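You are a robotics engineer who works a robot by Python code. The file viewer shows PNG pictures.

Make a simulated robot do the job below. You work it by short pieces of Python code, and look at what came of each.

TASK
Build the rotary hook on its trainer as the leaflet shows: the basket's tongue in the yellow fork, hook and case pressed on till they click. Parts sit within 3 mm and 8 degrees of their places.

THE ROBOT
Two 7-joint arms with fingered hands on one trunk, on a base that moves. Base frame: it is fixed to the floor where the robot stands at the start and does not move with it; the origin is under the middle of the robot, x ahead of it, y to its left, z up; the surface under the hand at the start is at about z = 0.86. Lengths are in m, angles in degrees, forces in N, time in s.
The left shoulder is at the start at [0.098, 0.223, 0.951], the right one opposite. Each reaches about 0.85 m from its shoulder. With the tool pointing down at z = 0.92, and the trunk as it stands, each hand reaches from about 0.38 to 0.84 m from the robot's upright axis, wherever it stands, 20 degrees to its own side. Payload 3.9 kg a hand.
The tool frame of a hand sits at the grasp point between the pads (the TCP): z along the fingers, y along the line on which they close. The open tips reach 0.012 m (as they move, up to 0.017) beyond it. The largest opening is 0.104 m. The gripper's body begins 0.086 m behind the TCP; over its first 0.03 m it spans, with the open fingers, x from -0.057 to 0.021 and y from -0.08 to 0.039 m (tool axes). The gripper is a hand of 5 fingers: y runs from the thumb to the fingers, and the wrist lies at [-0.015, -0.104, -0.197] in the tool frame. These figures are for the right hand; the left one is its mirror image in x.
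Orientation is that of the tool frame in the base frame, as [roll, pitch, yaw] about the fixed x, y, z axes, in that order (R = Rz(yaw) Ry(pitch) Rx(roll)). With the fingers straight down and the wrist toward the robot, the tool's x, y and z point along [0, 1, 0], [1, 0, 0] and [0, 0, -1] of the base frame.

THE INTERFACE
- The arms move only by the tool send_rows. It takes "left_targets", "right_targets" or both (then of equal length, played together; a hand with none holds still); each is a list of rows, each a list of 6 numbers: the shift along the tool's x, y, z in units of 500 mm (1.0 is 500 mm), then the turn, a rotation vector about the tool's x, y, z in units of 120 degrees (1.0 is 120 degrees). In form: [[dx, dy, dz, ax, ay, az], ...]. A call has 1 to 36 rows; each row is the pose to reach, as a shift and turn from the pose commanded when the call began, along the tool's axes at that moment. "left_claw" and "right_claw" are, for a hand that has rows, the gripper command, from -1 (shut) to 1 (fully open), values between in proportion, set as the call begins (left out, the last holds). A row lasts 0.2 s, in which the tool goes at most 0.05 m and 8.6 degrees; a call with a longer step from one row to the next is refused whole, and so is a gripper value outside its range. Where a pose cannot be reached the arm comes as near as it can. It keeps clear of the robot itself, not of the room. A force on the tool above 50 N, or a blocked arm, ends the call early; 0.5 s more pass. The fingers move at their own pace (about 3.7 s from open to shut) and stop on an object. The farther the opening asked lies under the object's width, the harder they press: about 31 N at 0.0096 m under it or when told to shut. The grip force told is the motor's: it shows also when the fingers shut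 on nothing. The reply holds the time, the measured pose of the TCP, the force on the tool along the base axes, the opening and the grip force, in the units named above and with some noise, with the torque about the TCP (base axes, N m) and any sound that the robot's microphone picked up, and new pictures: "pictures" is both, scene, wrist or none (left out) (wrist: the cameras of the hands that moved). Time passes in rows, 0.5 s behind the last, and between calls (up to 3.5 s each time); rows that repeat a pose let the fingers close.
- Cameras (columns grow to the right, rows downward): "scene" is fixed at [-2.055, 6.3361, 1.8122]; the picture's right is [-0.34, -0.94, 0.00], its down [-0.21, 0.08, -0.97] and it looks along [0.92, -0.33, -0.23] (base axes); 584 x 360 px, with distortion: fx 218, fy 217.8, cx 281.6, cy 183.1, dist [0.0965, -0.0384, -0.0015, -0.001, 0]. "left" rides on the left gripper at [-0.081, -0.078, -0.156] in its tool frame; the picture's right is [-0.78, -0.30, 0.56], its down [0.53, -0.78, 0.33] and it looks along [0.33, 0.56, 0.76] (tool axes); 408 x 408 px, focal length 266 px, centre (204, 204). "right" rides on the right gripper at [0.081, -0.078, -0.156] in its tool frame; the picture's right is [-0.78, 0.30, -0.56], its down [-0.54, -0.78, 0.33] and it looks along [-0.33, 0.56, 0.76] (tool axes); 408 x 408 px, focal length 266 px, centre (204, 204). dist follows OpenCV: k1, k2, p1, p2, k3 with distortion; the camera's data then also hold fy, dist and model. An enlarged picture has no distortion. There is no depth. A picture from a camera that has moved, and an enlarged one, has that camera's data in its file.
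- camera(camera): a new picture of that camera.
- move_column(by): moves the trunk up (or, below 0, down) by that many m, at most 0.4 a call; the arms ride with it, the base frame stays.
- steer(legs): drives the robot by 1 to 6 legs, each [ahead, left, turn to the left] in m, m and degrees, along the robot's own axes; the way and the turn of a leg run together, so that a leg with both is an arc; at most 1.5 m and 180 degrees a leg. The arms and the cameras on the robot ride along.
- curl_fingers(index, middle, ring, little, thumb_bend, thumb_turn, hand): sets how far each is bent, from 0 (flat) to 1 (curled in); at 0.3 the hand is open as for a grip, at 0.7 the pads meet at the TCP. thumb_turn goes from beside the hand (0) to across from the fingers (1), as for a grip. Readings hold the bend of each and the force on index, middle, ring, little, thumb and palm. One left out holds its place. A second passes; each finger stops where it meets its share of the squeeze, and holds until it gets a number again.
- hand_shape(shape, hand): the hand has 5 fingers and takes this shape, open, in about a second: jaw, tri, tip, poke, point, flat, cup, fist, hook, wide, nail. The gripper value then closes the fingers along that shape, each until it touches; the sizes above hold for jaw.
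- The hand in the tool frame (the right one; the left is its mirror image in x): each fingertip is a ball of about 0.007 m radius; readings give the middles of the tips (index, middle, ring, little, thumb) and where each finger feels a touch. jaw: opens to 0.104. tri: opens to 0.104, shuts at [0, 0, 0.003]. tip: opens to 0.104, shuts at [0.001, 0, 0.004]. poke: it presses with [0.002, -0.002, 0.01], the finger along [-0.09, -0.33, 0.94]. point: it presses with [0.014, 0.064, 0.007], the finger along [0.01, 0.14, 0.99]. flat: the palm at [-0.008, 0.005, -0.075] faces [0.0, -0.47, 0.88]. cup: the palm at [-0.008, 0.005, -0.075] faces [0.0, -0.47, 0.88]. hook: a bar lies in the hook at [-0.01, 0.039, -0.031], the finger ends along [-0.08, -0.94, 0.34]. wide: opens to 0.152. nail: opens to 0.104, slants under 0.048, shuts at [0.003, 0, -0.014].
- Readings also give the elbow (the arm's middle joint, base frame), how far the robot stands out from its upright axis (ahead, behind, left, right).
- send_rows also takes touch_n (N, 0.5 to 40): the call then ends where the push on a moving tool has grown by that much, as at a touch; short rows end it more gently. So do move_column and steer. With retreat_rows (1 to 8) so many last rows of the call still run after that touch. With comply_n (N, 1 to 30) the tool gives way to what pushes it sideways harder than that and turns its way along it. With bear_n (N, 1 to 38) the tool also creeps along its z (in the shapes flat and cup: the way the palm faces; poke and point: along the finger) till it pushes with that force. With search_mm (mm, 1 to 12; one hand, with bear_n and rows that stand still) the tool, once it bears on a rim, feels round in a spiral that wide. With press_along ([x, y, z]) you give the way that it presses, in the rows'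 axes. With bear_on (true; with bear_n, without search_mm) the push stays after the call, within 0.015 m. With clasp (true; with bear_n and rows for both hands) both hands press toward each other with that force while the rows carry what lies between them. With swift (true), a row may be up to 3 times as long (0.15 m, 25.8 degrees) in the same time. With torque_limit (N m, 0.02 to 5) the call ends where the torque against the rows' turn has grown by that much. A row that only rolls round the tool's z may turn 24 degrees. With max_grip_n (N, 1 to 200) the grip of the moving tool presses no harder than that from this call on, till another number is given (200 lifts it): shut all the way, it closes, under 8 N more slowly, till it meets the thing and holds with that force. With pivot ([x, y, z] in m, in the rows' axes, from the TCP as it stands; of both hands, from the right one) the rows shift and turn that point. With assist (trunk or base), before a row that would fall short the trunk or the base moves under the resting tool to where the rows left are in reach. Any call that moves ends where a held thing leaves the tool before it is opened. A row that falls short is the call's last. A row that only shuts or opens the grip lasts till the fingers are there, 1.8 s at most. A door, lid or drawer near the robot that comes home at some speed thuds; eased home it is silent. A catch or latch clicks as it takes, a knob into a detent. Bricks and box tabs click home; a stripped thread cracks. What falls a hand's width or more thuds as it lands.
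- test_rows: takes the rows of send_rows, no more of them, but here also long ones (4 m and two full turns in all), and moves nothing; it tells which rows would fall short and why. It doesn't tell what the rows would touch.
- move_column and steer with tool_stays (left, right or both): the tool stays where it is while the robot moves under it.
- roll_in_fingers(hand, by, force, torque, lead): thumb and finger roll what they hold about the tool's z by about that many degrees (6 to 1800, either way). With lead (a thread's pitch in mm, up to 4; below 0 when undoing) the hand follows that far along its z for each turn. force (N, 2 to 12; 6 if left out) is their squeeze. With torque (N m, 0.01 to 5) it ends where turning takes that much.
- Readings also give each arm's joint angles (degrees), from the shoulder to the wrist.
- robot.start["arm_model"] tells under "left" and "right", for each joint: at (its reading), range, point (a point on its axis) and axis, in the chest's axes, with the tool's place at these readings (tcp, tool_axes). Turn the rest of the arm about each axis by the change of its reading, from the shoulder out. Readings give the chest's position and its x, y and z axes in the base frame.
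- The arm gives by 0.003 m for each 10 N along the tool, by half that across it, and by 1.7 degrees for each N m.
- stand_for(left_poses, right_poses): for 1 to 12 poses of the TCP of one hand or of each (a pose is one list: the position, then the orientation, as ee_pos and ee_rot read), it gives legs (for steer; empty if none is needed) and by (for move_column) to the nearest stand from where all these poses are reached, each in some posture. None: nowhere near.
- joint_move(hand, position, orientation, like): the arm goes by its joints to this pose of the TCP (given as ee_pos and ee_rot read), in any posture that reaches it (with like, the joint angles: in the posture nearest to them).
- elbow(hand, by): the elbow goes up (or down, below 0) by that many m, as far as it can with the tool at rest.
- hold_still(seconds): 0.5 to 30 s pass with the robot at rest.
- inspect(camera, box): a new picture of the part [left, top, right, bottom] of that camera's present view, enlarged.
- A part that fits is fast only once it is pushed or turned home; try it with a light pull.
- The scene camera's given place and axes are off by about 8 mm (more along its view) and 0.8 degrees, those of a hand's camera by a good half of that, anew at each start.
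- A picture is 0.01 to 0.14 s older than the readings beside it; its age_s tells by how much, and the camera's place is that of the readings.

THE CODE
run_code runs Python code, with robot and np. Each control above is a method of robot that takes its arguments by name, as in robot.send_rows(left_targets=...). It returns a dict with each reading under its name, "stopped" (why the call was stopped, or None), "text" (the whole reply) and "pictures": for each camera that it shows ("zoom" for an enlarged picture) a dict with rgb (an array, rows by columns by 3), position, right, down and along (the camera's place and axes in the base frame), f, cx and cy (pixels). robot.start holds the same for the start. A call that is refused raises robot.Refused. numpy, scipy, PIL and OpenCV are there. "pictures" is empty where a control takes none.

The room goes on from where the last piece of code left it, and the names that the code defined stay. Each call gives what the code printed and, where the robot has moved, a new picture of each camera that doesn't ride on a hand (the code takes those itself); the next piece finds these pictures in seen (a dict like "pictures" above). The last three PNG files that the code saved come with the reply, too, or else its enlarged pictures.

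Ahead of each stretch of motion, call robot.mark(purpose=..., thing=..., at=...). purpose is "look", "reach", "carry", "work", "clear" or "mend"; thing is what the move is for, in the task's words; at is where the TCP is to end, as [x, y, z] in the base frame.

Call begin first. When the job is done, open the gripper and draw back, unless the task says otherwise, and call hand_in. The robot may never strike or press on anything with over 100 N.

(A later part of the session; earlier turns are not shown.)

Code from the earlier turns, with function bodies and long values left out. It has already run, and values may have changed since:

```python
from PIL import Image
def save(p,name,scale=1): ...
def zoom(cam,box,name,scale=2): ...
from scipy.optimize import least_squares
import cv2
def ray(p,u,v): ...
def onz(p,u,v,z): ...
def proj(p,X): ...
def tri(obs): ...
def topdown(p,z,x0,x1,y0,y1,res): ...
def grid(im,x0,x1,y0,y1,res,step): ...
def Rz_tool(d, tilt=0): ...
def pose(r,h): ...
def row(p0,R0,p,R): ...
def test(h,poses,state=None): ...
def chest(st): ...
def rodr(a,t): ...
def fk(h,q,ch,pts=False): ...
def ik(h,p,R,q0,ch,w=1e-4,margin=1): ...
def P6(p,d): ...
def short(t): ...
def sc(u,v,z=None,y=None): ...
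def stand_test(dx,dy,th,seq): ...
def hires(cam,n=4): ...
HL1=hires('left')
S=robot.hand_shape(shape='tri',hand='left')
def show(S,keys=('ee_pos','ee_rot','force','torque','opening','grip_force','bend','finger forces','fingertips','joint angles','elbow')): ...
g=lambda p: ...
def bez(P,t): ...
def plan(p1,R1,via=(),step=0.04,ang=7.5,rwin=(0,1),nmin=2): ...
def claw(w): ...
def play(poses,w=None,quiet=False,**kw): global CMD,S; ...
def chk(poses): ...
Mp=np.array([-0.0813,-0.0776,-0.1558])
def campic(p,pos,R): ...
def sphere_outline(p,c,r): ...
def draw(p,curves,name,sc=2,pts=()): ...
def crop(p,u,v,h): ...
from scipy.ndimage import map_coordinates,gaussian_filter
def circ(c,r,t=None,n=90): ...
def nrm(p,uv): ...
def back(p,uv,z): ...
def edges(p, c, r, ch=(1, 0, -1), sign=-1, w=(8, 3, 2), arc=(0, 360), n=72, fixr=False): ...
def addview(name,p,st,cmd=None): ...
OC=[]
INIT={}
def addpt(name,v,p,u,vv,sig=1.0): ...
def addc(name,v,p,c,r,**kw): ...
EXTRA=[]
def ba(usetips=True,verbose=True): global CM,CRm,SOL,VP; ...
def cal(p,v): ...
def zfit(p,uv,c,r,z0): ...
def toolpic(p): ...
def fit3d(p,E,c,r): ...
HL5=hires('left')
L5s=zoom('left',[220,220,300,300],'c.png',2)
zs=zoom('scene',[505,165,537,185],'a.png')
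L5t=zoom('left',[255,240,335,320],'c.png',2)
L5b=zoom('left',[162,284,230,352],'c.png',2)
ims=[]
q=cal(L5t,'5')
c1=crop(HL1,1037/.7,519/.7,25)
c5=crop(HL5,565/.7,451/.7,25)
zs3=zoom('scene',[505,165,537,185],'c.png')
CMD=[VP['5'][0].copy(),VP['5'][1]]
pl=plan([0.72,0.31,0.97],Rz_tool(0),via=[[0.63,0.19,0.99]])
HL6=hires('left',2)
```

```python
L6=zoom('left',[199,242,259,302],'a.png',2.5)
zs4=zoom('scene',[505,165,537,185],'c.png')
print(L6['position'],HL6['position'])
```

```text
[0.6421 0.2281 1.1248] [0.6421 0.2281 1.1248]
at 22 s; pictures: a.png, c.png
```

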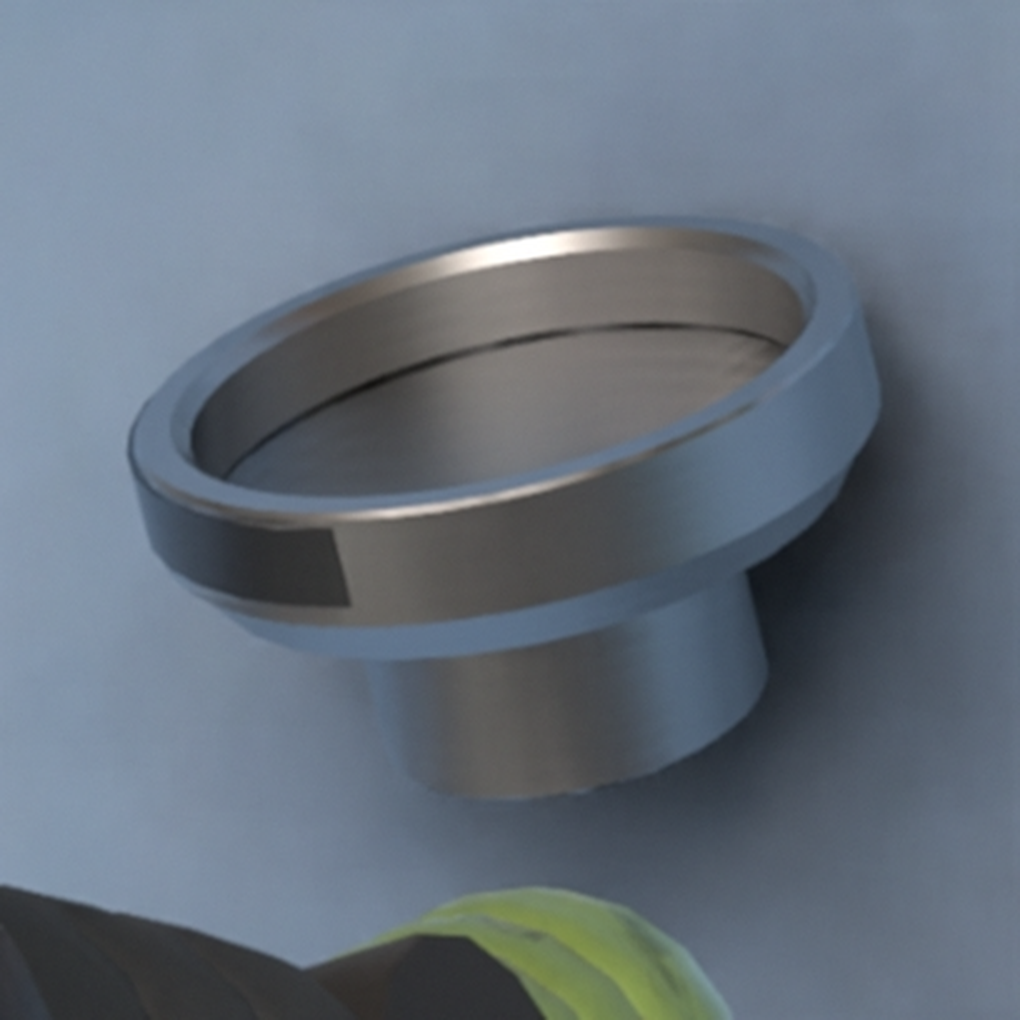

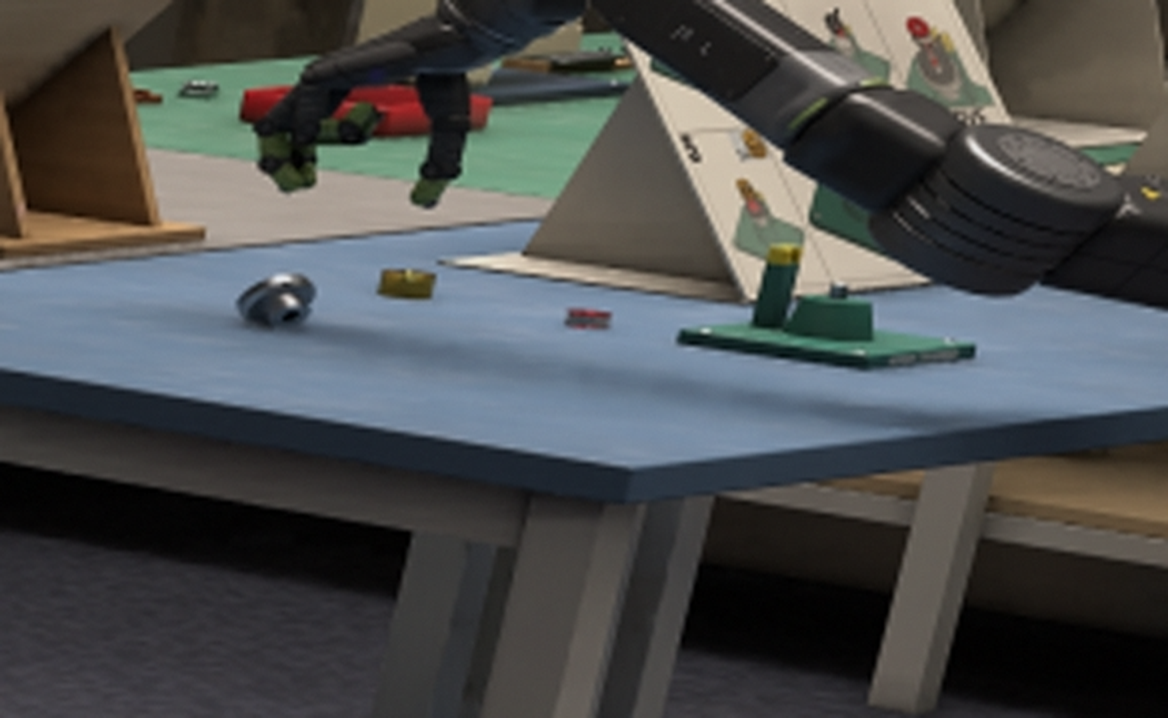

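```python
ba(True,verbose=False)
q=cal(L6,'6')
top=np.array([(133,440),(150,400),(200,354),(300,297),(450,245),(600,219),(700,217),(800,238),(850,275),(857,305),(830,347),(750,403),(600,466),(450,503),(350,515),(250,512),(170,490)])/2.5
wb=np.array([(300,624),(380,627),(500,614),(650,573),(780,515),(860,450),(200,595)])/2.5
hb=np.array([(440,793),(510,799),(600,787),(680,757),(740,717),(767,675)])/2.5
def axis(az,t): return np.array([np.sin(t)*np.cos(az),np.sin(t)*np.sin(az),np.cos(t)])
def circ3(c,n,r,N=360):
    a=np.cross([0,0,1.],n);a=a/np.linalg.norm(a) if np.linalg.norm(a)>1e-9 else np.array([1.,0,0]);b=np.cross(n,a);t=np.linspace(0,2*np.pi,N);return c+r*(np.outer(np.cos(t),a)+np.outer(np.sin(t),b))
def sd(E,C): return np.array([cv2.pointPolygonTest(C.astype(np.float32),(float(e[0]),float(e[1])),True) for e in E])
def f(x):
    n=axis(x[3],x[4]);return np.r_[sd(top,proj(q,circ3(x[:3],n,0.0224))),sd(wb,proj(q,circ3(x[:3]-n*x[5],n,0.0226))),sd(hb,proj(q,circ3(x[:3]-n*x[6],n,x[7])))]
x0=np.r_[onz(q,495/2.5,366/2.5,0.884),-0.6,0.9,0.007,0.022,0.012]
s=least_squares(f,x0,diff_step=1e-4,x_scale=[1e-3]*3+[.02]*2+[1e-3]*3);x=s.x;HX=x.copy()
n=axis(x[3],x[4]);print(x,np.degrees(x[3:5]),s.fun.std())
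Cs=[circ3(x[:3],n,0.0224),circ3(x[:3]-n*x[5],n,0.0226),circ3(x[:3]-n*x[6],n,x[7])]
print([c[c[:,2].argmin()] for c in Cs],Cs[0][Cs[0][:,2].argmax()])
_=draw(q,[proj(q,c) for c in Cs],'a.png',2)
print('table z from parts',SOL['bob'][2]-0.01,SOL['case'][2]-0.018,SOL['hook'][2]-x[6],CM-Mp)
```

```text
[ 0.7433  0.3381  0.8831 -0.4533  0.9953  0.0067  0.0227  0.0119] [-25.9696  57.0293] 0.6396800308955763
[array([0.7543, 0.3327, 0.8643]), array([0.7493, 0.3351, 0.8605]), array([0.732 , 0.3436, 0.8607])] [0.7323 0.3434 0.9018]
table z from parts 0.860241470681268 0.8605111619926389 0.8597507813047081 [0.0035 0.0005 0.0005]
at 22 s; pictures: a.png
```

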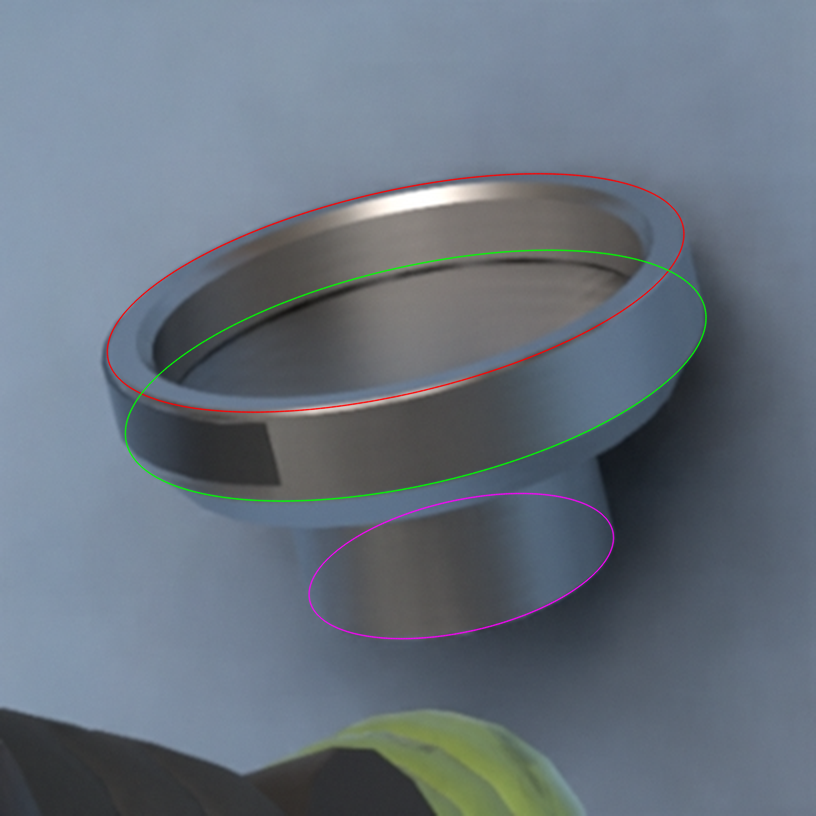

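```python
u=np.array([np.cos(HX[3]),np.sin(HX[3]),0]);piv=np.array([0.732,0.3436,0.9055])
R=Rz_tool(-26)
a=piv+u*(0.016-0.0382);b=piv+u*(-0.010-0.0382)
pl=plan(a,R,via=[a+[0,0,0.04]+u*0.008],step=0.02,rwin=(0,0.8))
pl+=[(a+(b-a)*k/7,R) for k in range(1,8)]
print(len(pl),chk(pl))
robot.mark(purpose='mend',thing='hook',at=list(b))
play(pl)
L7=zoom('left',[130,150,290,310],'a.png',2)
```

```text
14 every row is in reach
t 25.3 stopped: None
   left_ee_pos: [0.6899, 0.3633, 0.9061]
   left_ee_rot: [180.0, -0.1, 64.1]
   left_force: [-0.1, 0.7, -0.1]
   left_torque: [0.0, 0.0, 0.03]
   left_opening: 0.0607
   left_grip_force: 0.0
   left_shape: tri
   left_bend: [0.46, 0.46, 0.95, 0.96, 0.47, 1.0]
   left_finger forces: [0.0, 0.1, 0.1, 0.0, 0.1, 0.1]
   left_fingertips: [[-0.0082, 0.0383, 0.0042], [0.0088, 0.0382, 0.004], [0.0244, -0.0067, -0.0563], [0.0364, -0.0076, -0.0624], [-0.0004, -0.039, 0.0027]]
   left_joint angles: [121.2, 69.2, -77.1, 61.7, 101.9, -82.6, -31.5]
   left_elbow: [0.3268, 0.3593, 0.9873]
   left joints allow a turn about the tool's z of: [30.0, -160.0]
at 25 s; pictures: scene, a.png
```

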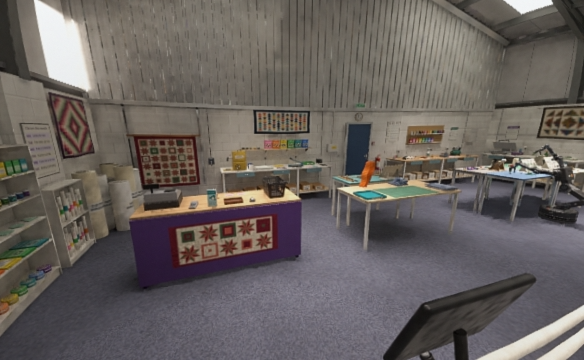

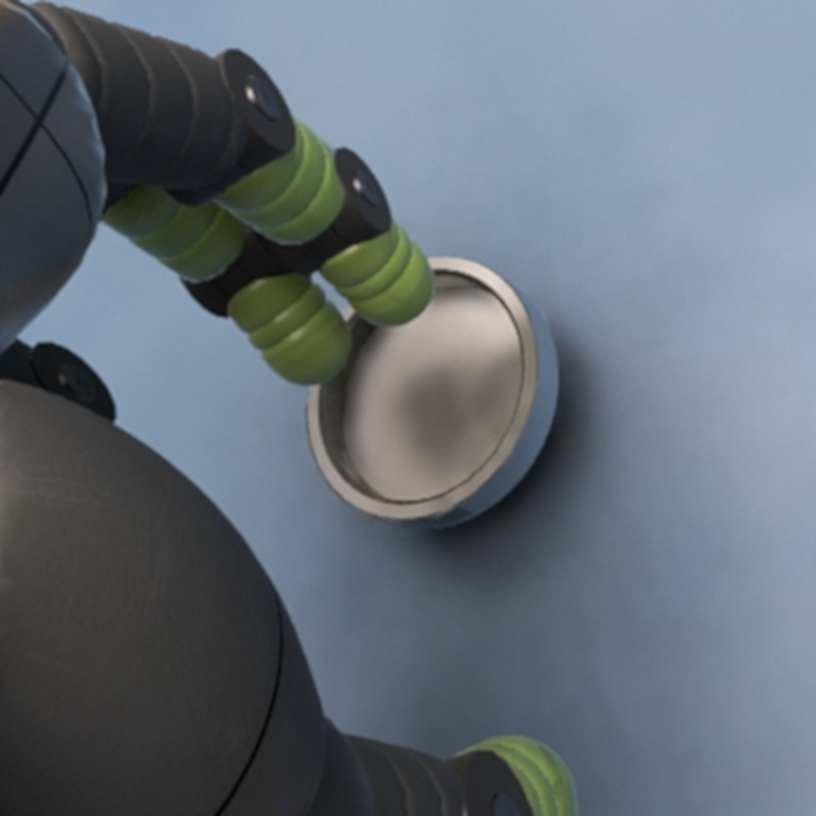

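```python
L7h=zoom('left',[181,193,249,261],'a.png',2.5);addview('7',L7h,S,list(CMD));ba(True,False)
q=cal(L7h,'7')
im=addc('hook2','7',q,onz(cal(L7,'7'),422/2,386/2,SOL['hook'][2]),0.0225,w=(8,3,2),arc=(40,280))
EXTRA.append(lambda s:[(s['hook2'][2]-s['hook'][2])/1e-4,(s['hook2'][3]-s['hook'][3])/3e-5])
ba()
q=cal(L7,'7');o,d=ray(q,459/2,507/2);c=SOL['hook2']
l=least_squares(lambda l:np.linalg.norm((o+d*l)[:2]-c[:2])-0.0235,[0.2]).x;X=o+d*l-c[:3];print('band',X,np.degrees(np.arctan2(X[1],X[0])))
print('in tool',VP['7'][1].inv().apply(SOL['hook2'][:3]-VP['7'][0]))
```

```text
7 [0.6893 0.3634 0.9061] [0.6899 0.3633 0.9061] [179.929    0.0781  64.0131] [180.   -0.1  64.1] [0.6887 0.3647 0.9055]
hook2 7 [0.7199 0.3512 0.8825] 0.02275 34
cost 22.900532731803928 mount mm [3.5368 0.1696 0.5042] [0.6534 0.7004 1.2133] deg [-0.5281  0.0867 -0.1492] [0.0766 0.1052 0.1142]
 view 0 [0.4316 0.2478 1.204 ] [-179.93    0.02   89.88] [0.15 0.17 0.09] [-0.01 -0.04  0.  ] 
 view 1 [0.5317 0.0841 1.2036] [-179.73   -0.     89.78] [-0.   -0.25 -0.03] [-0.01  0.01 -0.01] 
 view 2 [0.8409 0.0297 0.9255] [-179.75    0.2    69.91] [-0.36 -0.64 -0.31] [0.01 0.02 0.01] [-2.06 -0.33  0.53]
 view 3 [0.8467 0.0337 0.8825] [-179.76    0.19   69.89] [0.18 0.89 0.5 ] [ 0.02 -0.    0.  ] [-2.78 -0.77  0.53]
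 view 5 [0.5576 0.0884 0.9785] [-179.88    0.18   22.76] [ 0.02 -0.05  0.6 ] [-0.01 -0.01  0.  ] [0.05 0.12 0.64]
 view 6 [0.7201 0.3099 0.9703] [179.74   0.    89.88] [-0. -0.  0.] [ 0. -0. -0.] [ 0.06 -0.06  0.35]
 view 7 [0.6896 0.3634 0.905 ] [179.96  -0.01  64.06] [-0.    0.   -1.05] [-0.01 -0.   -0.  ] [ 0.91 -1.36 -0.46]
  hook [0.849  0.0362 0.8832 0.0225] [0.78 0.65 1.4  0.05]
  case [0.7714 0.1075 0.8791 0.0151] [0.76 0.59 1.47 0.06]
  bob [0.6623 0.1418 0.8707 0.0124] [0.67 0.55 1.49 0.05]
  shaft [0.5277 0.0955 0.912  0.0036] [0.6  0.55 1.45 0.03]
  cone [0.5277 0.0954 0.8999 0.0181] [0.6  0.55 1.47 0.05]
  lf [ 0.8426 -0.0838  0.8634] [0.92 0.72 1.49]
  wd [ 0.9755 -0.0433  0.8711] [2.43 0.91 2.42]
  lug [0.7711 0.083  0.8738] [0.7  0.64 1.48]
  inner [ 1.1614 -0.0491  0.8698] [5.76 1.21 3.59]
  forkL [0.5628 0.1007 0.9336] [0.69 0.54 1.58]
  forkR [0.5623 0.088  0.9336] [0.69 0.54 1.57]
  screw [0.5703 0.0398 0.8726] [0.72 0.61 1.67]
  bob2 [0.6487 0.1326 0.8707 0.0123] [0.73 0.54 1.5  0.05]
  lf2 [ 0.6499 -0.0778  0.8653] [1.04 0.75 1.89]
  hook2 [0.7186 0.351  0.8832 0.0225] [0.92 0.7  1.4  0.06]
band [-0.0213  0.0099  0.0017] 155.0655623382191
in tool [0.0016 0.0314 0.0219]
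at 25 s; pictures: a.png
```

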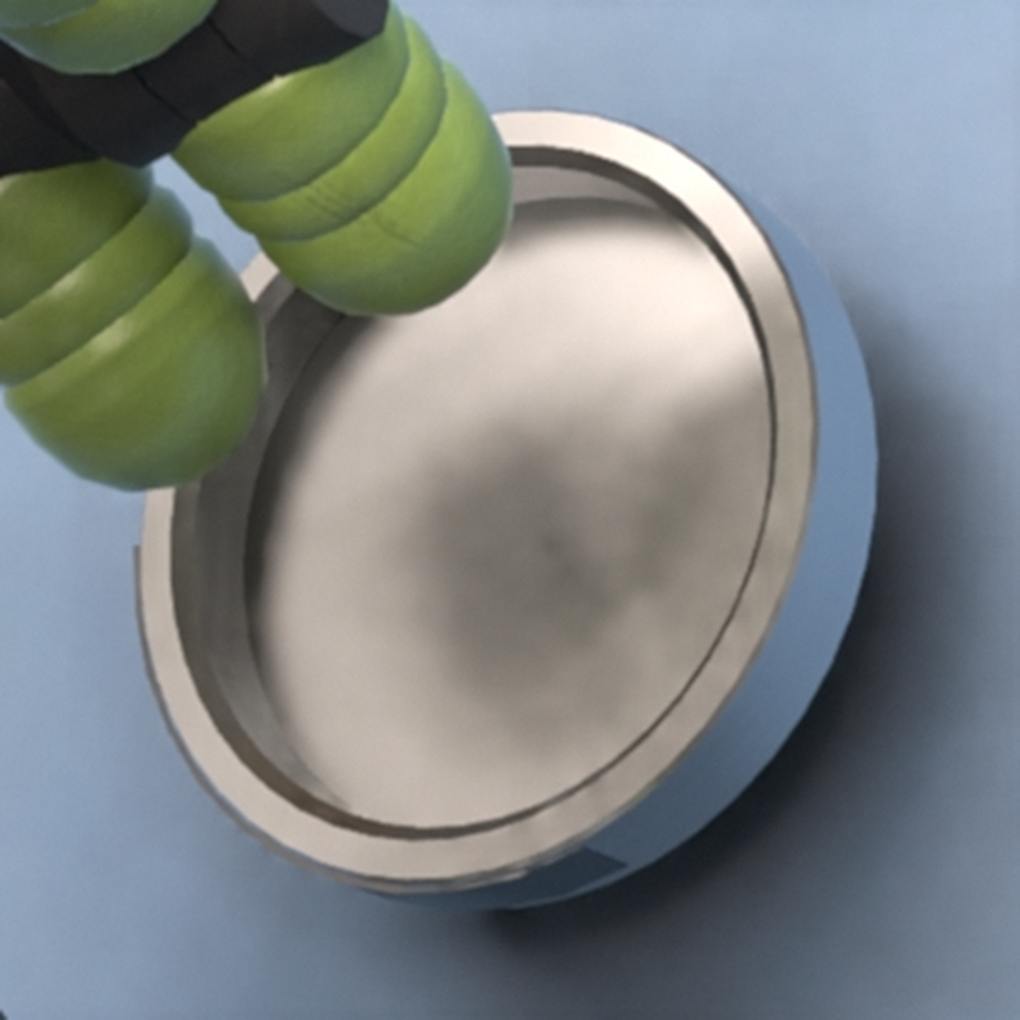

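```python
q=cal(L7h,'7');c=SOL['hook2']
for uv in [(135,546),(585,847)]:
    X=back(q,np.array(uv)/2.5,c[2]-0.001)[0]-c[:3];print('band end',np.degrees(np.arctan2(X[1],X[0])),np.hypot(*X[:2]))
R=Rz_tool(35);tgt=np.r_[c[:2],0.8832]-R.apply([0.0002,-0.0008,0])+[-0.0004,0.0006,0]
pl=plan(tgt,R,via=[np.r_[tgt[:2],0.910],np.r_[tgt[:2],0.910]],step=0.012,ang=8)
print(len(pl),chk(pl+[(np.r_[tgt[:2],0.93],R),([0.6,0.22,0.96],Rz_tool(-40)),([0.5277,0.0954,0.96],Rz_tool(-119)),([0.5277,0.0954,0.92],Rz_tool(-119))]))
robot.mark(purpose='reach',thing='hook',at=list(tgt))
play(pl)
L8=zoom('left',[168,208,256,296],'b.png',2);addview('8',L8,S,list(CMD));ba(True,False)
im=addc('hook2','8',cal(L8,'8'),SOL['hook2'][:3],0.0225,w=(14,5,2),arc=(205,495))
ba()
print('in tool',VP['8'][1].inv().apply(SOL['hook2'][:3]-VP['8'][0]))
Image.fromarray(im).save('a.png')
```

```text
band end 40.354959200495195 0.023305589975357494
band end 151.97354878540605 0.022247729465738074
10 every row is in reach
t 27.6 stopped: None
   left_ee_pos: [0.7191, 0.3523, 0.8829]
   left_ee_rot: [179.9, 0.2, 124.7]
   left_force: [-0.2, 0.1, 0.1]
   left_torque: [-0.02, 0.06, -0.02]
   left_opening: 0.0607
   left_grip_force: 0.1
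   left_shape: tri
   left_bend: [0.46, 0.46, 0.95, 0.96, 0.47, 1.0]
   left_finger forces: [0.0, 0.1, 0.0, 0.1, 0.0, 0.0]
   left_fingertips: [[-0.0082, 0.0383, 0.0042], [0.0088, 0.0382, 0.004], [0.0244, -0.0067, -0.0563], [0.0364, -0.0076, -0.0624], [-0.0004, -0.039, 0.0027]]
   left_joint angles: [121.2, 67.2, -84.6, 80.7, 64.9, -82.4, 46.5]
   left_elbow: [0.3378, 0.3548, 0.9884]
   left joints allow a turn about the tool's z of: [90.0, -100.0]
8 [0.7193 0.3519 0.8815] [0.7191 0.3523 0.8829] [179.8501   0.1183 124.8927] [179.9   0.2 124.7] [0.7189 0.3519 0.8832]
hook2 8 [0.7191 0.3507 0.8832] 0.02245 45
cost 24.71834233371093 mount mm [3.7707 0.3157 0.6433] [0.5313 0.5557 1.1522] deg [-0.5164  0.0594 -0.1707] [0.0735 0.0948 0.1109]
 view 0 [0.4316 0.2478 1.204 ] [-179.92    0.01   89.89] [0.13 0.15 0.07] [-0.01 -0.03  0.  ] 
 view 1 [0.5318 0.0841 1.2036] [-179.74   -0.     89.78] [ 0.04 -0.26 -0.03] [-0.01  0.01 -0.02] 
 view 2 [0.841  0.0296 0.9254] [-179.75    0.2    69.92] [-0.31 -0.67 -0.4 ] [0.01 0.02 0.01] [-2.01 -0.36  0.44]
 view 3 [0.8467 0.0337 0.8824] [-179.75    0.19   69.89] [0.2  0.85 0.41] [0.02 0.   0.  ] [-2.76 -0.81  0.44]
 view 5 [0.5576 0.0885 0.9785] [-179.89    0.18   22.76] [-0.08  0.02  0.56] [-0.01 -0.01  0.01] [-0.05  0.19  0.6 ]
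 view 6 [0.7201 0.3099 0.9703] [179.74   0.    89.88] [ 0.  0. -0.] [0. 0. 0.] [ 0.06 -0.06  0.35]
 view 7 [0.6897 0.3634 0.9049] [179.96  -0.    64.06] [ 0.16  0.04 -1.16] [-0.01 -0.    0.  ] [ 1.07 -1.32 -0.56]
 view 8 [0.719  0.3521 0.8824] [179.87   0.16 124.8 ] [-0.16 -0.04  0.23] [ 0. -0. -0.] [ 0.1   0.16 -0.75]
  hook [0.8492 0.0363 0.8827 0.0225] [0.59 0.59 1.23 0.05]
  case [0.7716 0.1077 0.8787 0.0151] [0.64 0.53 1.32 0.06]
  bob [0.6624 0.1419 0.8703 0.0124] [0.58 0.49 1.36 0.05]
  shaft [0.5278 0.0955 0.9118 0.0036] [0.51 0.51 1.37 0.03]
  cone [0.5278 0.0955 0.8997 0.0181] [0.51 0.51 1.39 0.05]
  lf [ 0.8429 -0.0838  0.8631] [0.77 0.67 1.38]
  wd [ 0.9759 -0.0431  0.8706] [2.34 0.87 2.32]
  lug [0.7712 0.0831 0.8734] [0.57 0.59 1.34]
  inner [ 1.162  -0.0489  0.8693] [5.69 1.17 3.5 ]
  forkL [0.5629 0.1008 0.9333] [0.61 0.5  1.51]
  forkR [0.5624 0.0881 0.9334] [0.61 0.5  1.49]
  screw [0.5704 0.0398 0.8723] [0.63 0.57 1.58]
  bob2 [0.6488 0.1327 0.8703 0.0123] [0.66 0.49 1.37 0.05]
  lf2 [ 0.6501 -0.0778  0.8649] [0.92 0.7  1.76]
  hook2 [0.7189 0.3512 0.8828 0.0225] [0.54 0.53 1.23 0.06]
in tool [-0.0007 -0.0006 -0.0003]
at 28 s; pictures: scene, b.png, a.png
```

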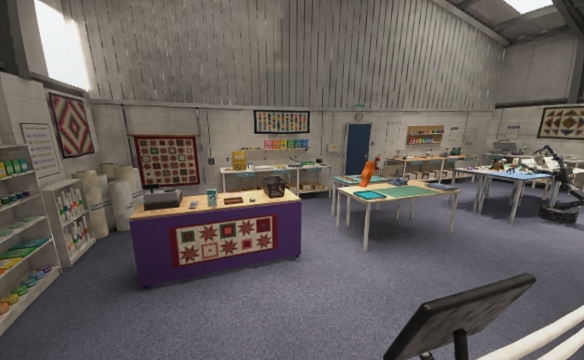

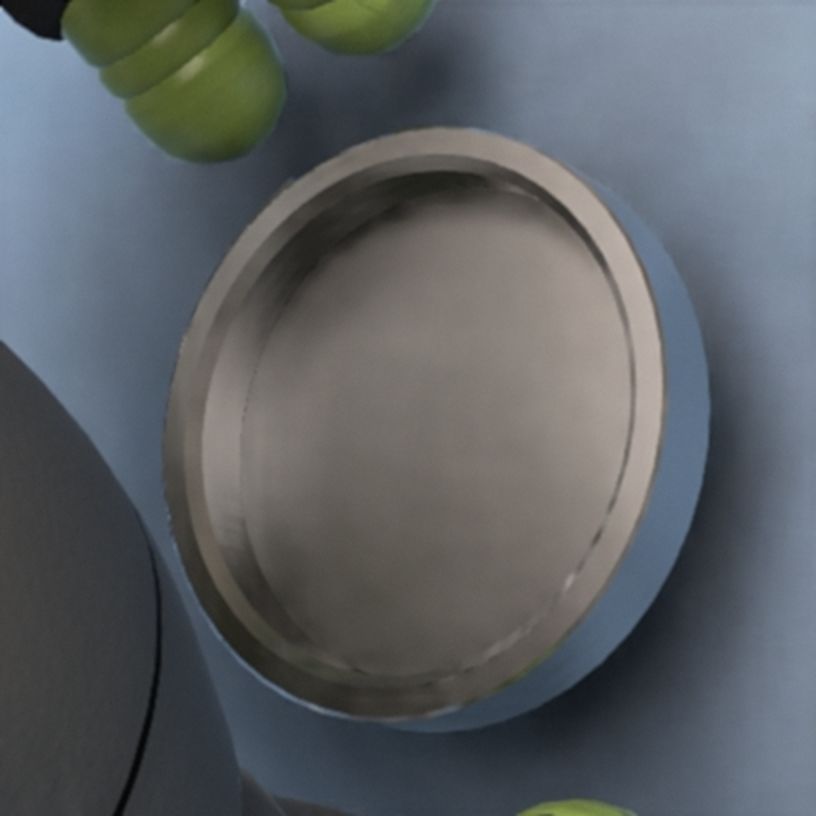

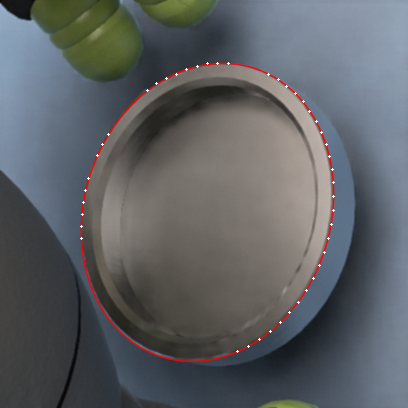

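```python
p=CMD[0]+CMD[1].apply([-0.0006,0,0])
play([(p,CMD[1])]*5,w=0.0385,max_grip_n=8)
def inhand(name='a.png',c0=(0,-0.001,-0.0005)):
    L=zoom('left',[168,208,256,296],name,2)
    q=toolpic(L);c,r,E=edges(q,c0,0.0225,w=(12,4,2),arc=(5,225));out=fit3d(q,E,c,0.0225);draw(q,[],name,2,E);return out
_=inhand()
```

```text
t 29.9 stopped: None
   left_ee_pos: [0.7197, 0.351, 0.8836]
   left_ee_rot: [179.9, 0.2, 124.6]
   left_force: [0.2, 0.9, 0.4]
   left_mean force: [-0.21, 0.01, 0.03]
   left_torque: [0.02, -0.01, 0.05]
   left_opening: 0.0394
   left_grip_force: 3.9
   left_shape: tri
   left_bend: [0.55, 0.54, 1.0, 1.0, 0.55, 1.0]
   left_finger forces: [1.5, 1.6, 0.0, 0.1, 2.9, 0.0]
   left_fingertips: [[-0.0087, 0.0266, 0.0039], [0.0093, 0.0269, 0.004], [0.0247, -0.0048, -0.064], [0.0357, -0.0068, -0.0691], [0.0001, -0.0273, 0.0035]]
   left_touch: [[-0.0056, 0.0216, 0.0039], [0.0081, 0.022, 0.0045], -, -, [0.0012, -0.0215, 0.0029]]
   left_joint angles: [121.2, 67.1, -84.6, 80.7, 65.0, -82.5, 46.5]
   left_elbow: [0.3378, 0.3548, 0.9884]
   left joints allow a turn about the tool's z of: [90.0, -90.0]
free [0.0017 0.0021 0.002 ] tilt [1.4752 0.089 ] rms 4.0342419967532106e-05 | level [ 0.0007  0.0007 -0.0003] 6.076438227407751e-05
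at 30 s; pictures: scene, a.png
```

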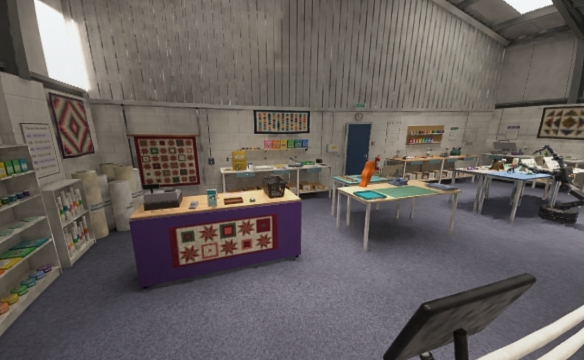

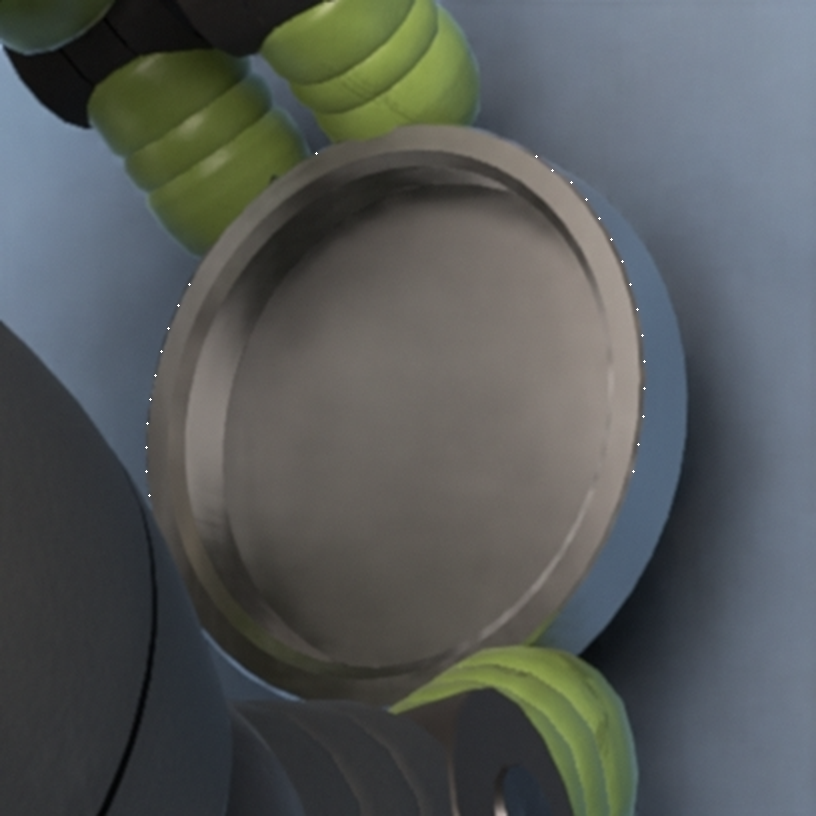

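```python
robot.mark(purpose='carry',thing='hook',at=[0.5278,0.0955,0.923])
p=CMD[0].copy();R=CMD[1]
play([(p+[0,0,z],R) for z in (0.004,0.010,0.016,0.02)])
_=inhand()
```

```text
t 31.3 stopped: None
   left_ee_pos: [0.7203, 0.3502, 0.9043]
   left_ee_rot: [-180.0, 0.1, 124.6]
   left_force: [-0.2, 0.0, -0.6]
   left_torque: [0.01, 0.01, -0.01]
   left_opening: 0.0392
   left_grip_force: 5.2
   left_shape: tri
   left_bend: [0.55, 0.54, 0.99, 0.99, 0.55, 1.0]
   left_finger forces: [2.2, 2.3, 0.0, 0.1, 4.0, 0.0]
   left_fingertips: [[-0.0069, 0.0271, 0.0043], [0.0093, 0.0269, 0.004], [0.0249, -0.0068, -0.0609], [0.0354, -0.0066, -0.0653], [0.0001, -0.0273, 0.0035]]
   left_touch: [[-0.0058, 0.0217, 0.0038], [0.0079, 0.0221, 0.0042], -, -, [0.0007, -0.0212, 0.0025]]
   left_joint angles: [122.9, 65.8, -83.3, 79.1, 65.2, -85.0, 44.9]
   left_elbow: [0.3459, 0.3533, 0.9939]
   left joints allow a turn about the tool's z of: [90.0, -90.0]
free [0.001  0.0015 0.0022] tilt [ 7.0193 -0.8527] rms 3.6120043817013196e-05 | level [-0.0032 -0.0046 -0.008 ] 8.172903098899238e-05
at 31 s; pictures: scene, a.png
```

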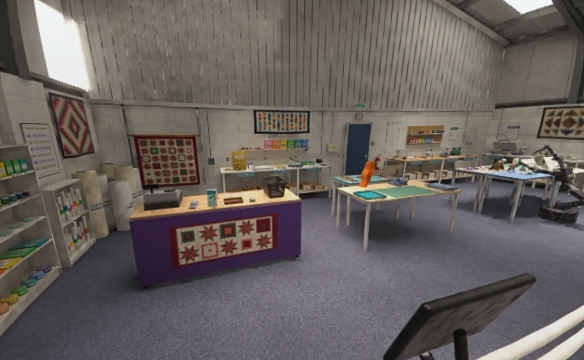

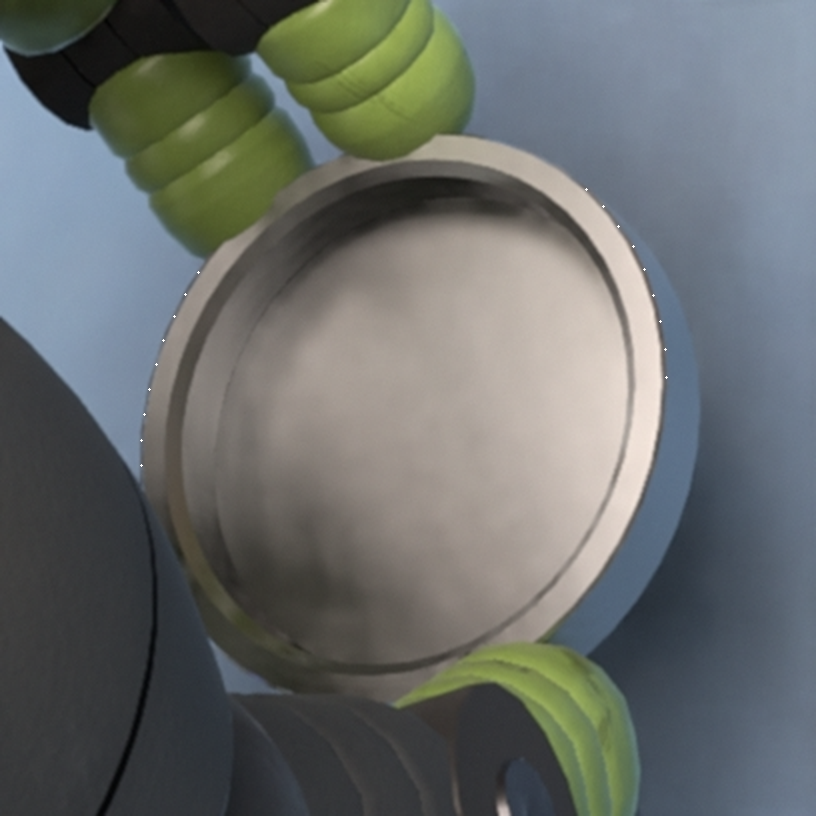

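```python
def ring(x,r,h,t):
    # x: centre(3), tilt(2); h along +z of the frame (tool: downward)
    n=np.array([x[3],x[4],1.]);n/=np.linalg.norm(n);a=np.array([1.,0,0])-n*n[0];a/=np.linalg.norm(a);b=np.cross(n,a)
    return x[:3]+h*n+r*(np.outer(np.cos(t),a)+np.outer(np.sin(t),b)),n
def track(p,x,model,ws=(8,4,2,1.5),name='a.png',prior=1e-5,sc=2):
    x=np.array(x,float);I=np.stack([gaussian_filter(p['rgb'][...,k].astype(float),0.9) for k in range(3)],-1);A=np.array([p['right'],p['down'],p['along']]);o=p['position']
    for ww in ws:
        obs=[]
        for r,h,arcs,ch,wmax in model:
            if ww>wmax: continue
            t=np.radians(np.concatenate([np.arange(a,b,3.) for a,b in arcs]))
            P=proj(p,ring(x,r,h,t)[0]);T=proj(p,ring(x,r,h,t+1e-3)[0])-P;N=np.stack([T[:,1],-T[:,0]],-1);N/=np.linalg.norm(N,axis=1)[:,None]
            if np.mean(np.sum(N*(proj(p,ring(x,r*1.01,h,t)[0])-P),1))<0:N=-N
            s=np.arange(-ww,ww+.01,0.1);Q=P[:,None]+s[None,:,None]*N[:,None]
            V=np.stack([map_coordinates(I[...,k],[Q[...,1]-.5,Q[...,0]-.5],order=3,mode='nearest') for k in range(3)],-1);G=np.gradient(V,axis=1)*10
            G=np.linalg.norm(G,axis=2) if ch is None else -(G@np.array(ch,float))
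            k=G.argmax(1);E=Q[np.arange(len(t)),k];ok=(k>0)&(k<len(s)-1)&(G.max(1)>3);obs.append((r,h,E[ok]))
        def f(x):
            n=np.array([x[3],x[4],1.]);n/=np.linalg.norm(n);res=[prior*x[3:]]
            for r,h,E in obs:
                if len(E)==0: continue
                c=x[:3]+h*n;D=nrm(p,E)@A;l=((c-o)@n)/(D@n);res.append(np.linalg.norm(o+D*l[:,None]-c,axis=1)-r)
            return np.concatenate(res)
        sol=least_squares(f,x,loss='cauchy',f_scale=max(6e-5,ww*3e-5),x_scale=[1e-3]*3+[.03]*2);x=sol.x
    print('centre mm',(x[:3]*1e3).round(2),'tilt',np.degrees(np.arctan(x[3:])).round(2),'mad',np.median(abs(sol.fun)).round(6),[len(o_[2]) for o_ in obs])
    t=np.linspace(0,2*np.pi,90)
    if name: draw(p,[proj(p,ring(x,m[0],m[1],t)[0]) for m in model],name,sc,np.vstack([o_[2] for o_ in obs]))
    return x
HOOK=[(0.0225,0,[(5,50),(125,225)],(1,0,-1),20),(0.02016,0,[(-40,250)],None,2.5),(0.0227,0.0067,[(150,235)],None,4)]
x=track(toolpic(L8),[-0.0007,-0.0006,-0.0003,0,0],HOOK,name=None)
L9=zoom('left',[168,208,256,296],'b.png',2)
x=track(toolpic(L9),[0.001,0.0015,0.0022,0.12,-0.015],HOOK,ws=(3,2,2,1.5))
```

```text
centre mm [-0.16  0.19  0.84] tilt [0.42 0.57] mad 4.4e-05 [48, 77, 29]
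centre mm [0.8  1.15 1.35] tilt [ 6.83 -1.79] mad 3.8e-05 [46, 94, 26]
at 31 s; pictures: b.png, a.png
```

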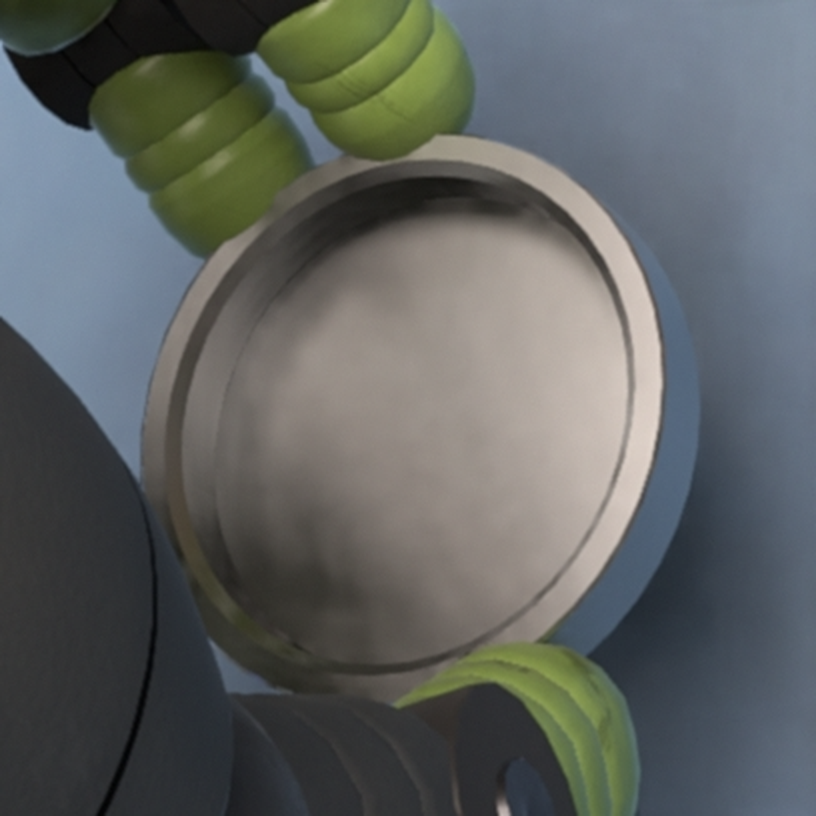

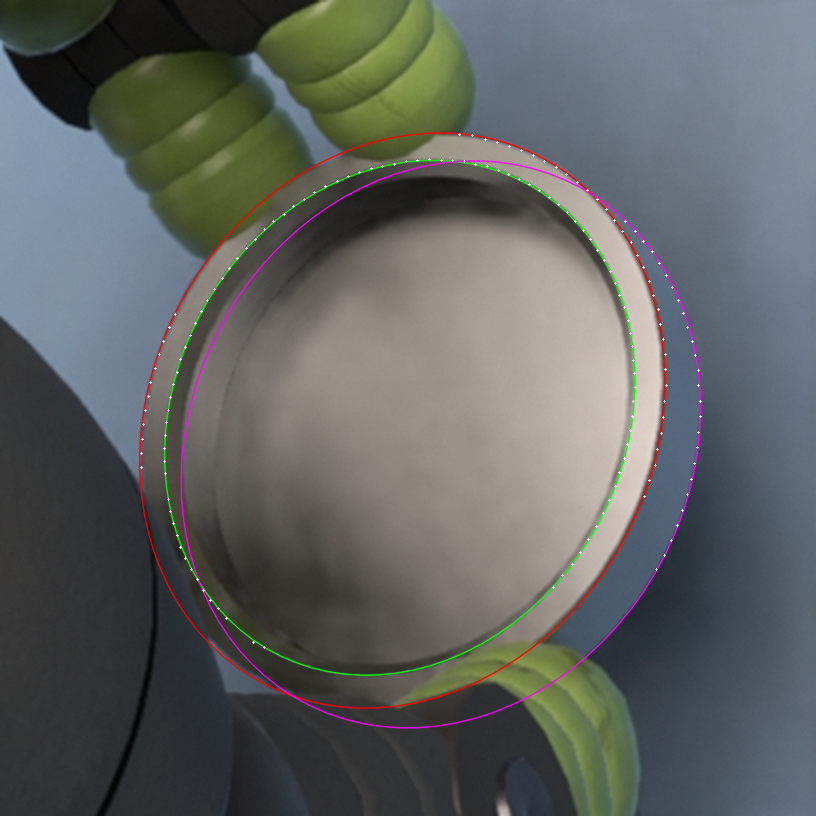

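```python
S=robot.hold_still(seconds=1.0);show(S)
L9=zoom('left',[168,208,256,296],'a.png',2)
x=track(toolpic(L9),x,HOOK,ws=(6,3,2,2,1.5))
```

```text
t 32.3 stopped: None
   left_ee_pos: [0.72, 0.3507, 0.904]
   left_ee_rot: [-180.0, 0.1, 124.6]
   left_force: [-0.2, 0.8, -2.0]
   left_mean force: [0.01, -0.31, -0.58]
   left_torque: [-0.02, 0.0, 0.01]
   left_opening: 0.0387
   left_grip_force: 1.0
   left_shape: tri
   left_bend: [0.55, 0.54, 0.98, 0.99, 0.55, 1.0]
   left_finger forces: [0.9, 1.0, 0.1, 0.1, 1.8, 0.0]
   left_fingertips: [[-0.0098, 0.0266, 0.0038], [0.0093, 0.0269, 0.004], [0.025, -0.0062, -0.0598], [0.0359, -0.0088, -0.0664], [0.0, -0.0286, 0.0033]]
   left_touch: [[-0.0055, 0.021, 0.0048], [0.008, 0.0208, 0.0047], -, -, [0.0008, -0.0223, 0.0027]]
   left_joint angles: [122.9, 65.9, -83.3, 79.1, 65.2, -84.9, 44.9]
   left_elbow: [0.3459, 0.3533, 0.9939]
centre mm [1.12 1.14 2.68] tilt [ 8.51 -1.72] mad 3.7e-05 [48, 86, 25]
at 32 s; pictures: scene, a.png
```

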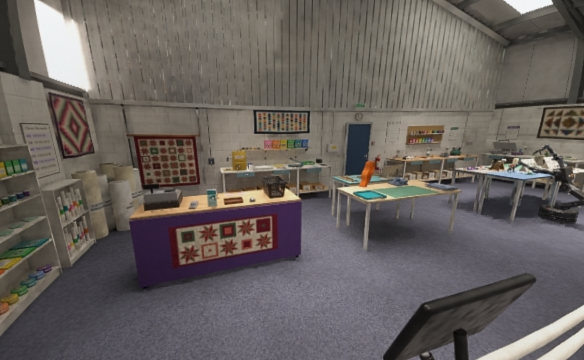

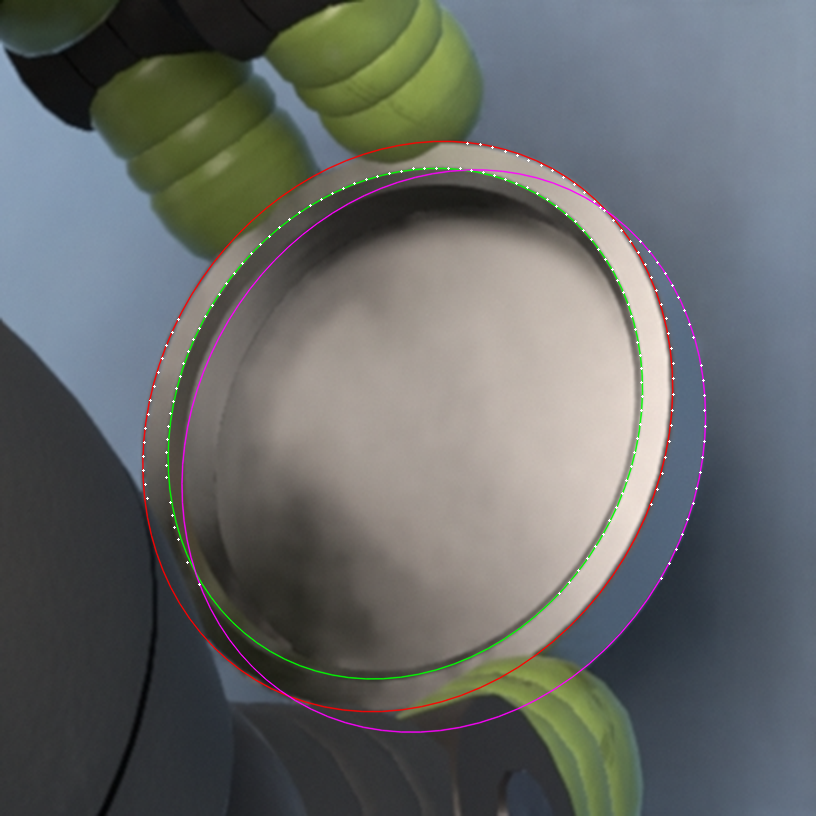

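```python
robot.mark(purpose='mend',thing='hook',at=list(p))
play([(p+[0,0,z],R) for z in (0.013,0.006,0.003,0.001,-0.0008)])
L9=zoom('left',[168,208,256,296],'a.png',2)
x=track(toolpic(L9),[0.001,0.001,0,0.03,0],HOOK,ws=(10,6,3,2,2,1.5))
```

```text
t 33.8 stopped: None
   left_ee_pos: [0.7202, 0.3503, 0.8835]
   left_ee_rot: [-180.0, 0.1, 124.6]
   left_force: [-0.7, -0.5, 0.3]
   left_torque: [-0.02, 0.02, 0.0]
   left_opening: 0.0407
   left_grip_force: 6.6
   left_shape: tri
   left_bend: [0.55, 0.54, 0.96, 0.97, 0.54, 1.0]
   left_finger forces: [0.3, 0.6, 0.0, 0.0, 1.5, 0.0]
   left_fingertips: [[-0.01, 0.0274, 0.0035], [0.0093, 0.0269, 0.004], [0.0247, -0.0072, -0.0566], [0.0363, -0.0082, -0.0634], [0.0, -0.0286, 0.0033]]
   left_touch: [-, [0.0084, 0.0206, 0.0039], -, -, [0.0007, -0.022, 0.0026]]
   left_joint angles: [120.5, 67.0, -83.5, 80.6, 64.7, -82.8, 46.3]
   left_elbow: [0.3383, 0.3542, 0.9907]
   left joints allow a turn about the tool's z of: [90.0, -90.0]
centre mm [1.95 0.95 1.23] tilt [0.34 0.63] mad 3.4e-05 [44, 79, 29]
at 34 s; pictures: scene, a.png
```

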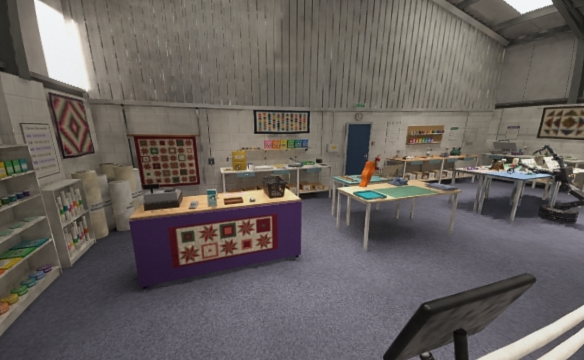

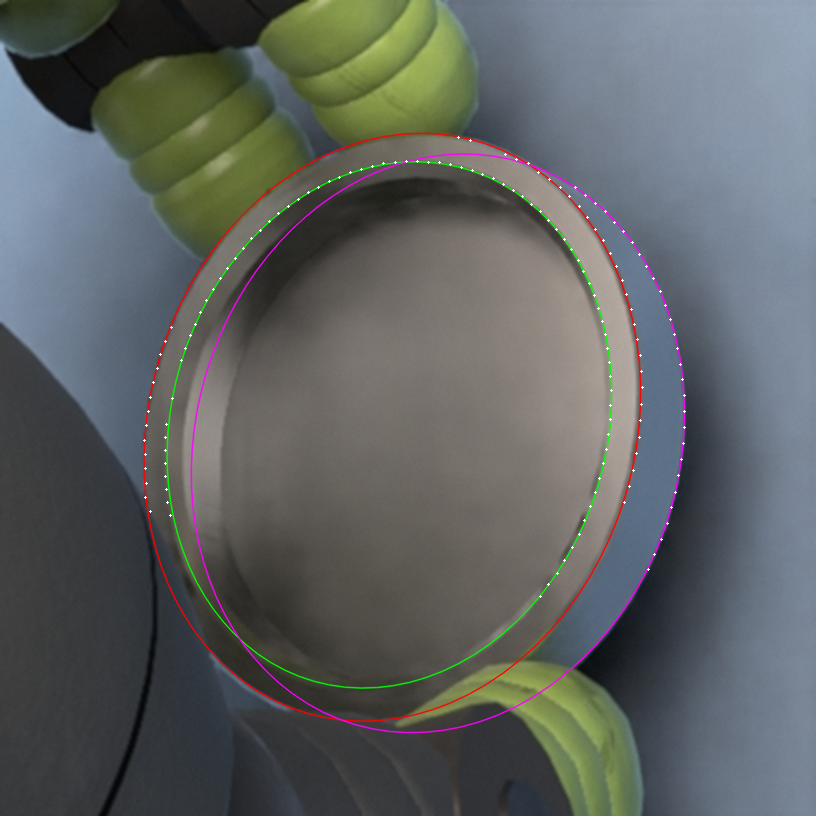

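```python
p=CMD[0]+R.apply([0.0012,0.0006,0.0012])
play([(CMD[0],R),(CMD[0],R),(p,R)],w=0.048,max_grip_n=200,quiet=True)
L9=zoom('left',[168,208,256,296],'a.png',2)
x=track(toolpic(L9),[0.0,0.0,0,0.0,0],HOOK,ws=(10,6,3,2,2,1.5))
play([(p,R)]*5,w=0.0335)
L9=zoom('left',[168,208,256,296],'b.png',2)
x=track(toolpic(L9),x,HOOK,ws=(10,6,3,2,2,1.5),name='b.png')
```

```text
centre mm [ 1.24 -0.14 -1.44] tilt [ 0.23 -0.06] mad 3.7e-05 [41, 94, 29]
t 37.5 stopped: None
   left_ee_pos: [0.72, 0.3512, 0.8816]
   left_ee_rot: [-180.0, 0.1, 124.6]
   left_force: [-0.4, 0.2, 0.2]
   left_mean force: [0.09, -0.01, -0.06]
   left_torque: [-0.03, 0.0, 0.0]
   left_opening: 0.0376
   left_grip_force: 10.5
   left_shape: tri
   left_bend: [0.57, 0.56, 1.0, 1.0, 0.55, 1.0]
   left_finger forces: [3.2, 5.5, 0.0, 0.0, 8.8, 0.1]
   left_fingertips: [[-0.0083, 0.0248, 0.0032], [0.0097, 0.0262, 0.0044], [0.0246, -0.0049, -0.0645], [0.0382, -0.0054, -0.0694], [0.0008, -0.0278, 0.003]]
   left_touch: [[-0.0067, 0.0199, 0.0031], [0.0079, 0.0205, 0.004], -, -, [0.0017, -0.0226, 0.003]]
   left_joint angles: [120.3, 67.1, -83.5, 80.6, 64.7, -82.6, 46.3]
   left_elbow: [0.3382, 0.356, 0.9834]
   left joints allow a turn about the tool's z of: [90.0, -90.0]
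centre mm [ 1.87  0.33 -1.1 ] tilt [0.02 0.19] mad 4.8e-05 [40, 86, 29]
at 38 s; pictures: scene, a.png, b.png
```

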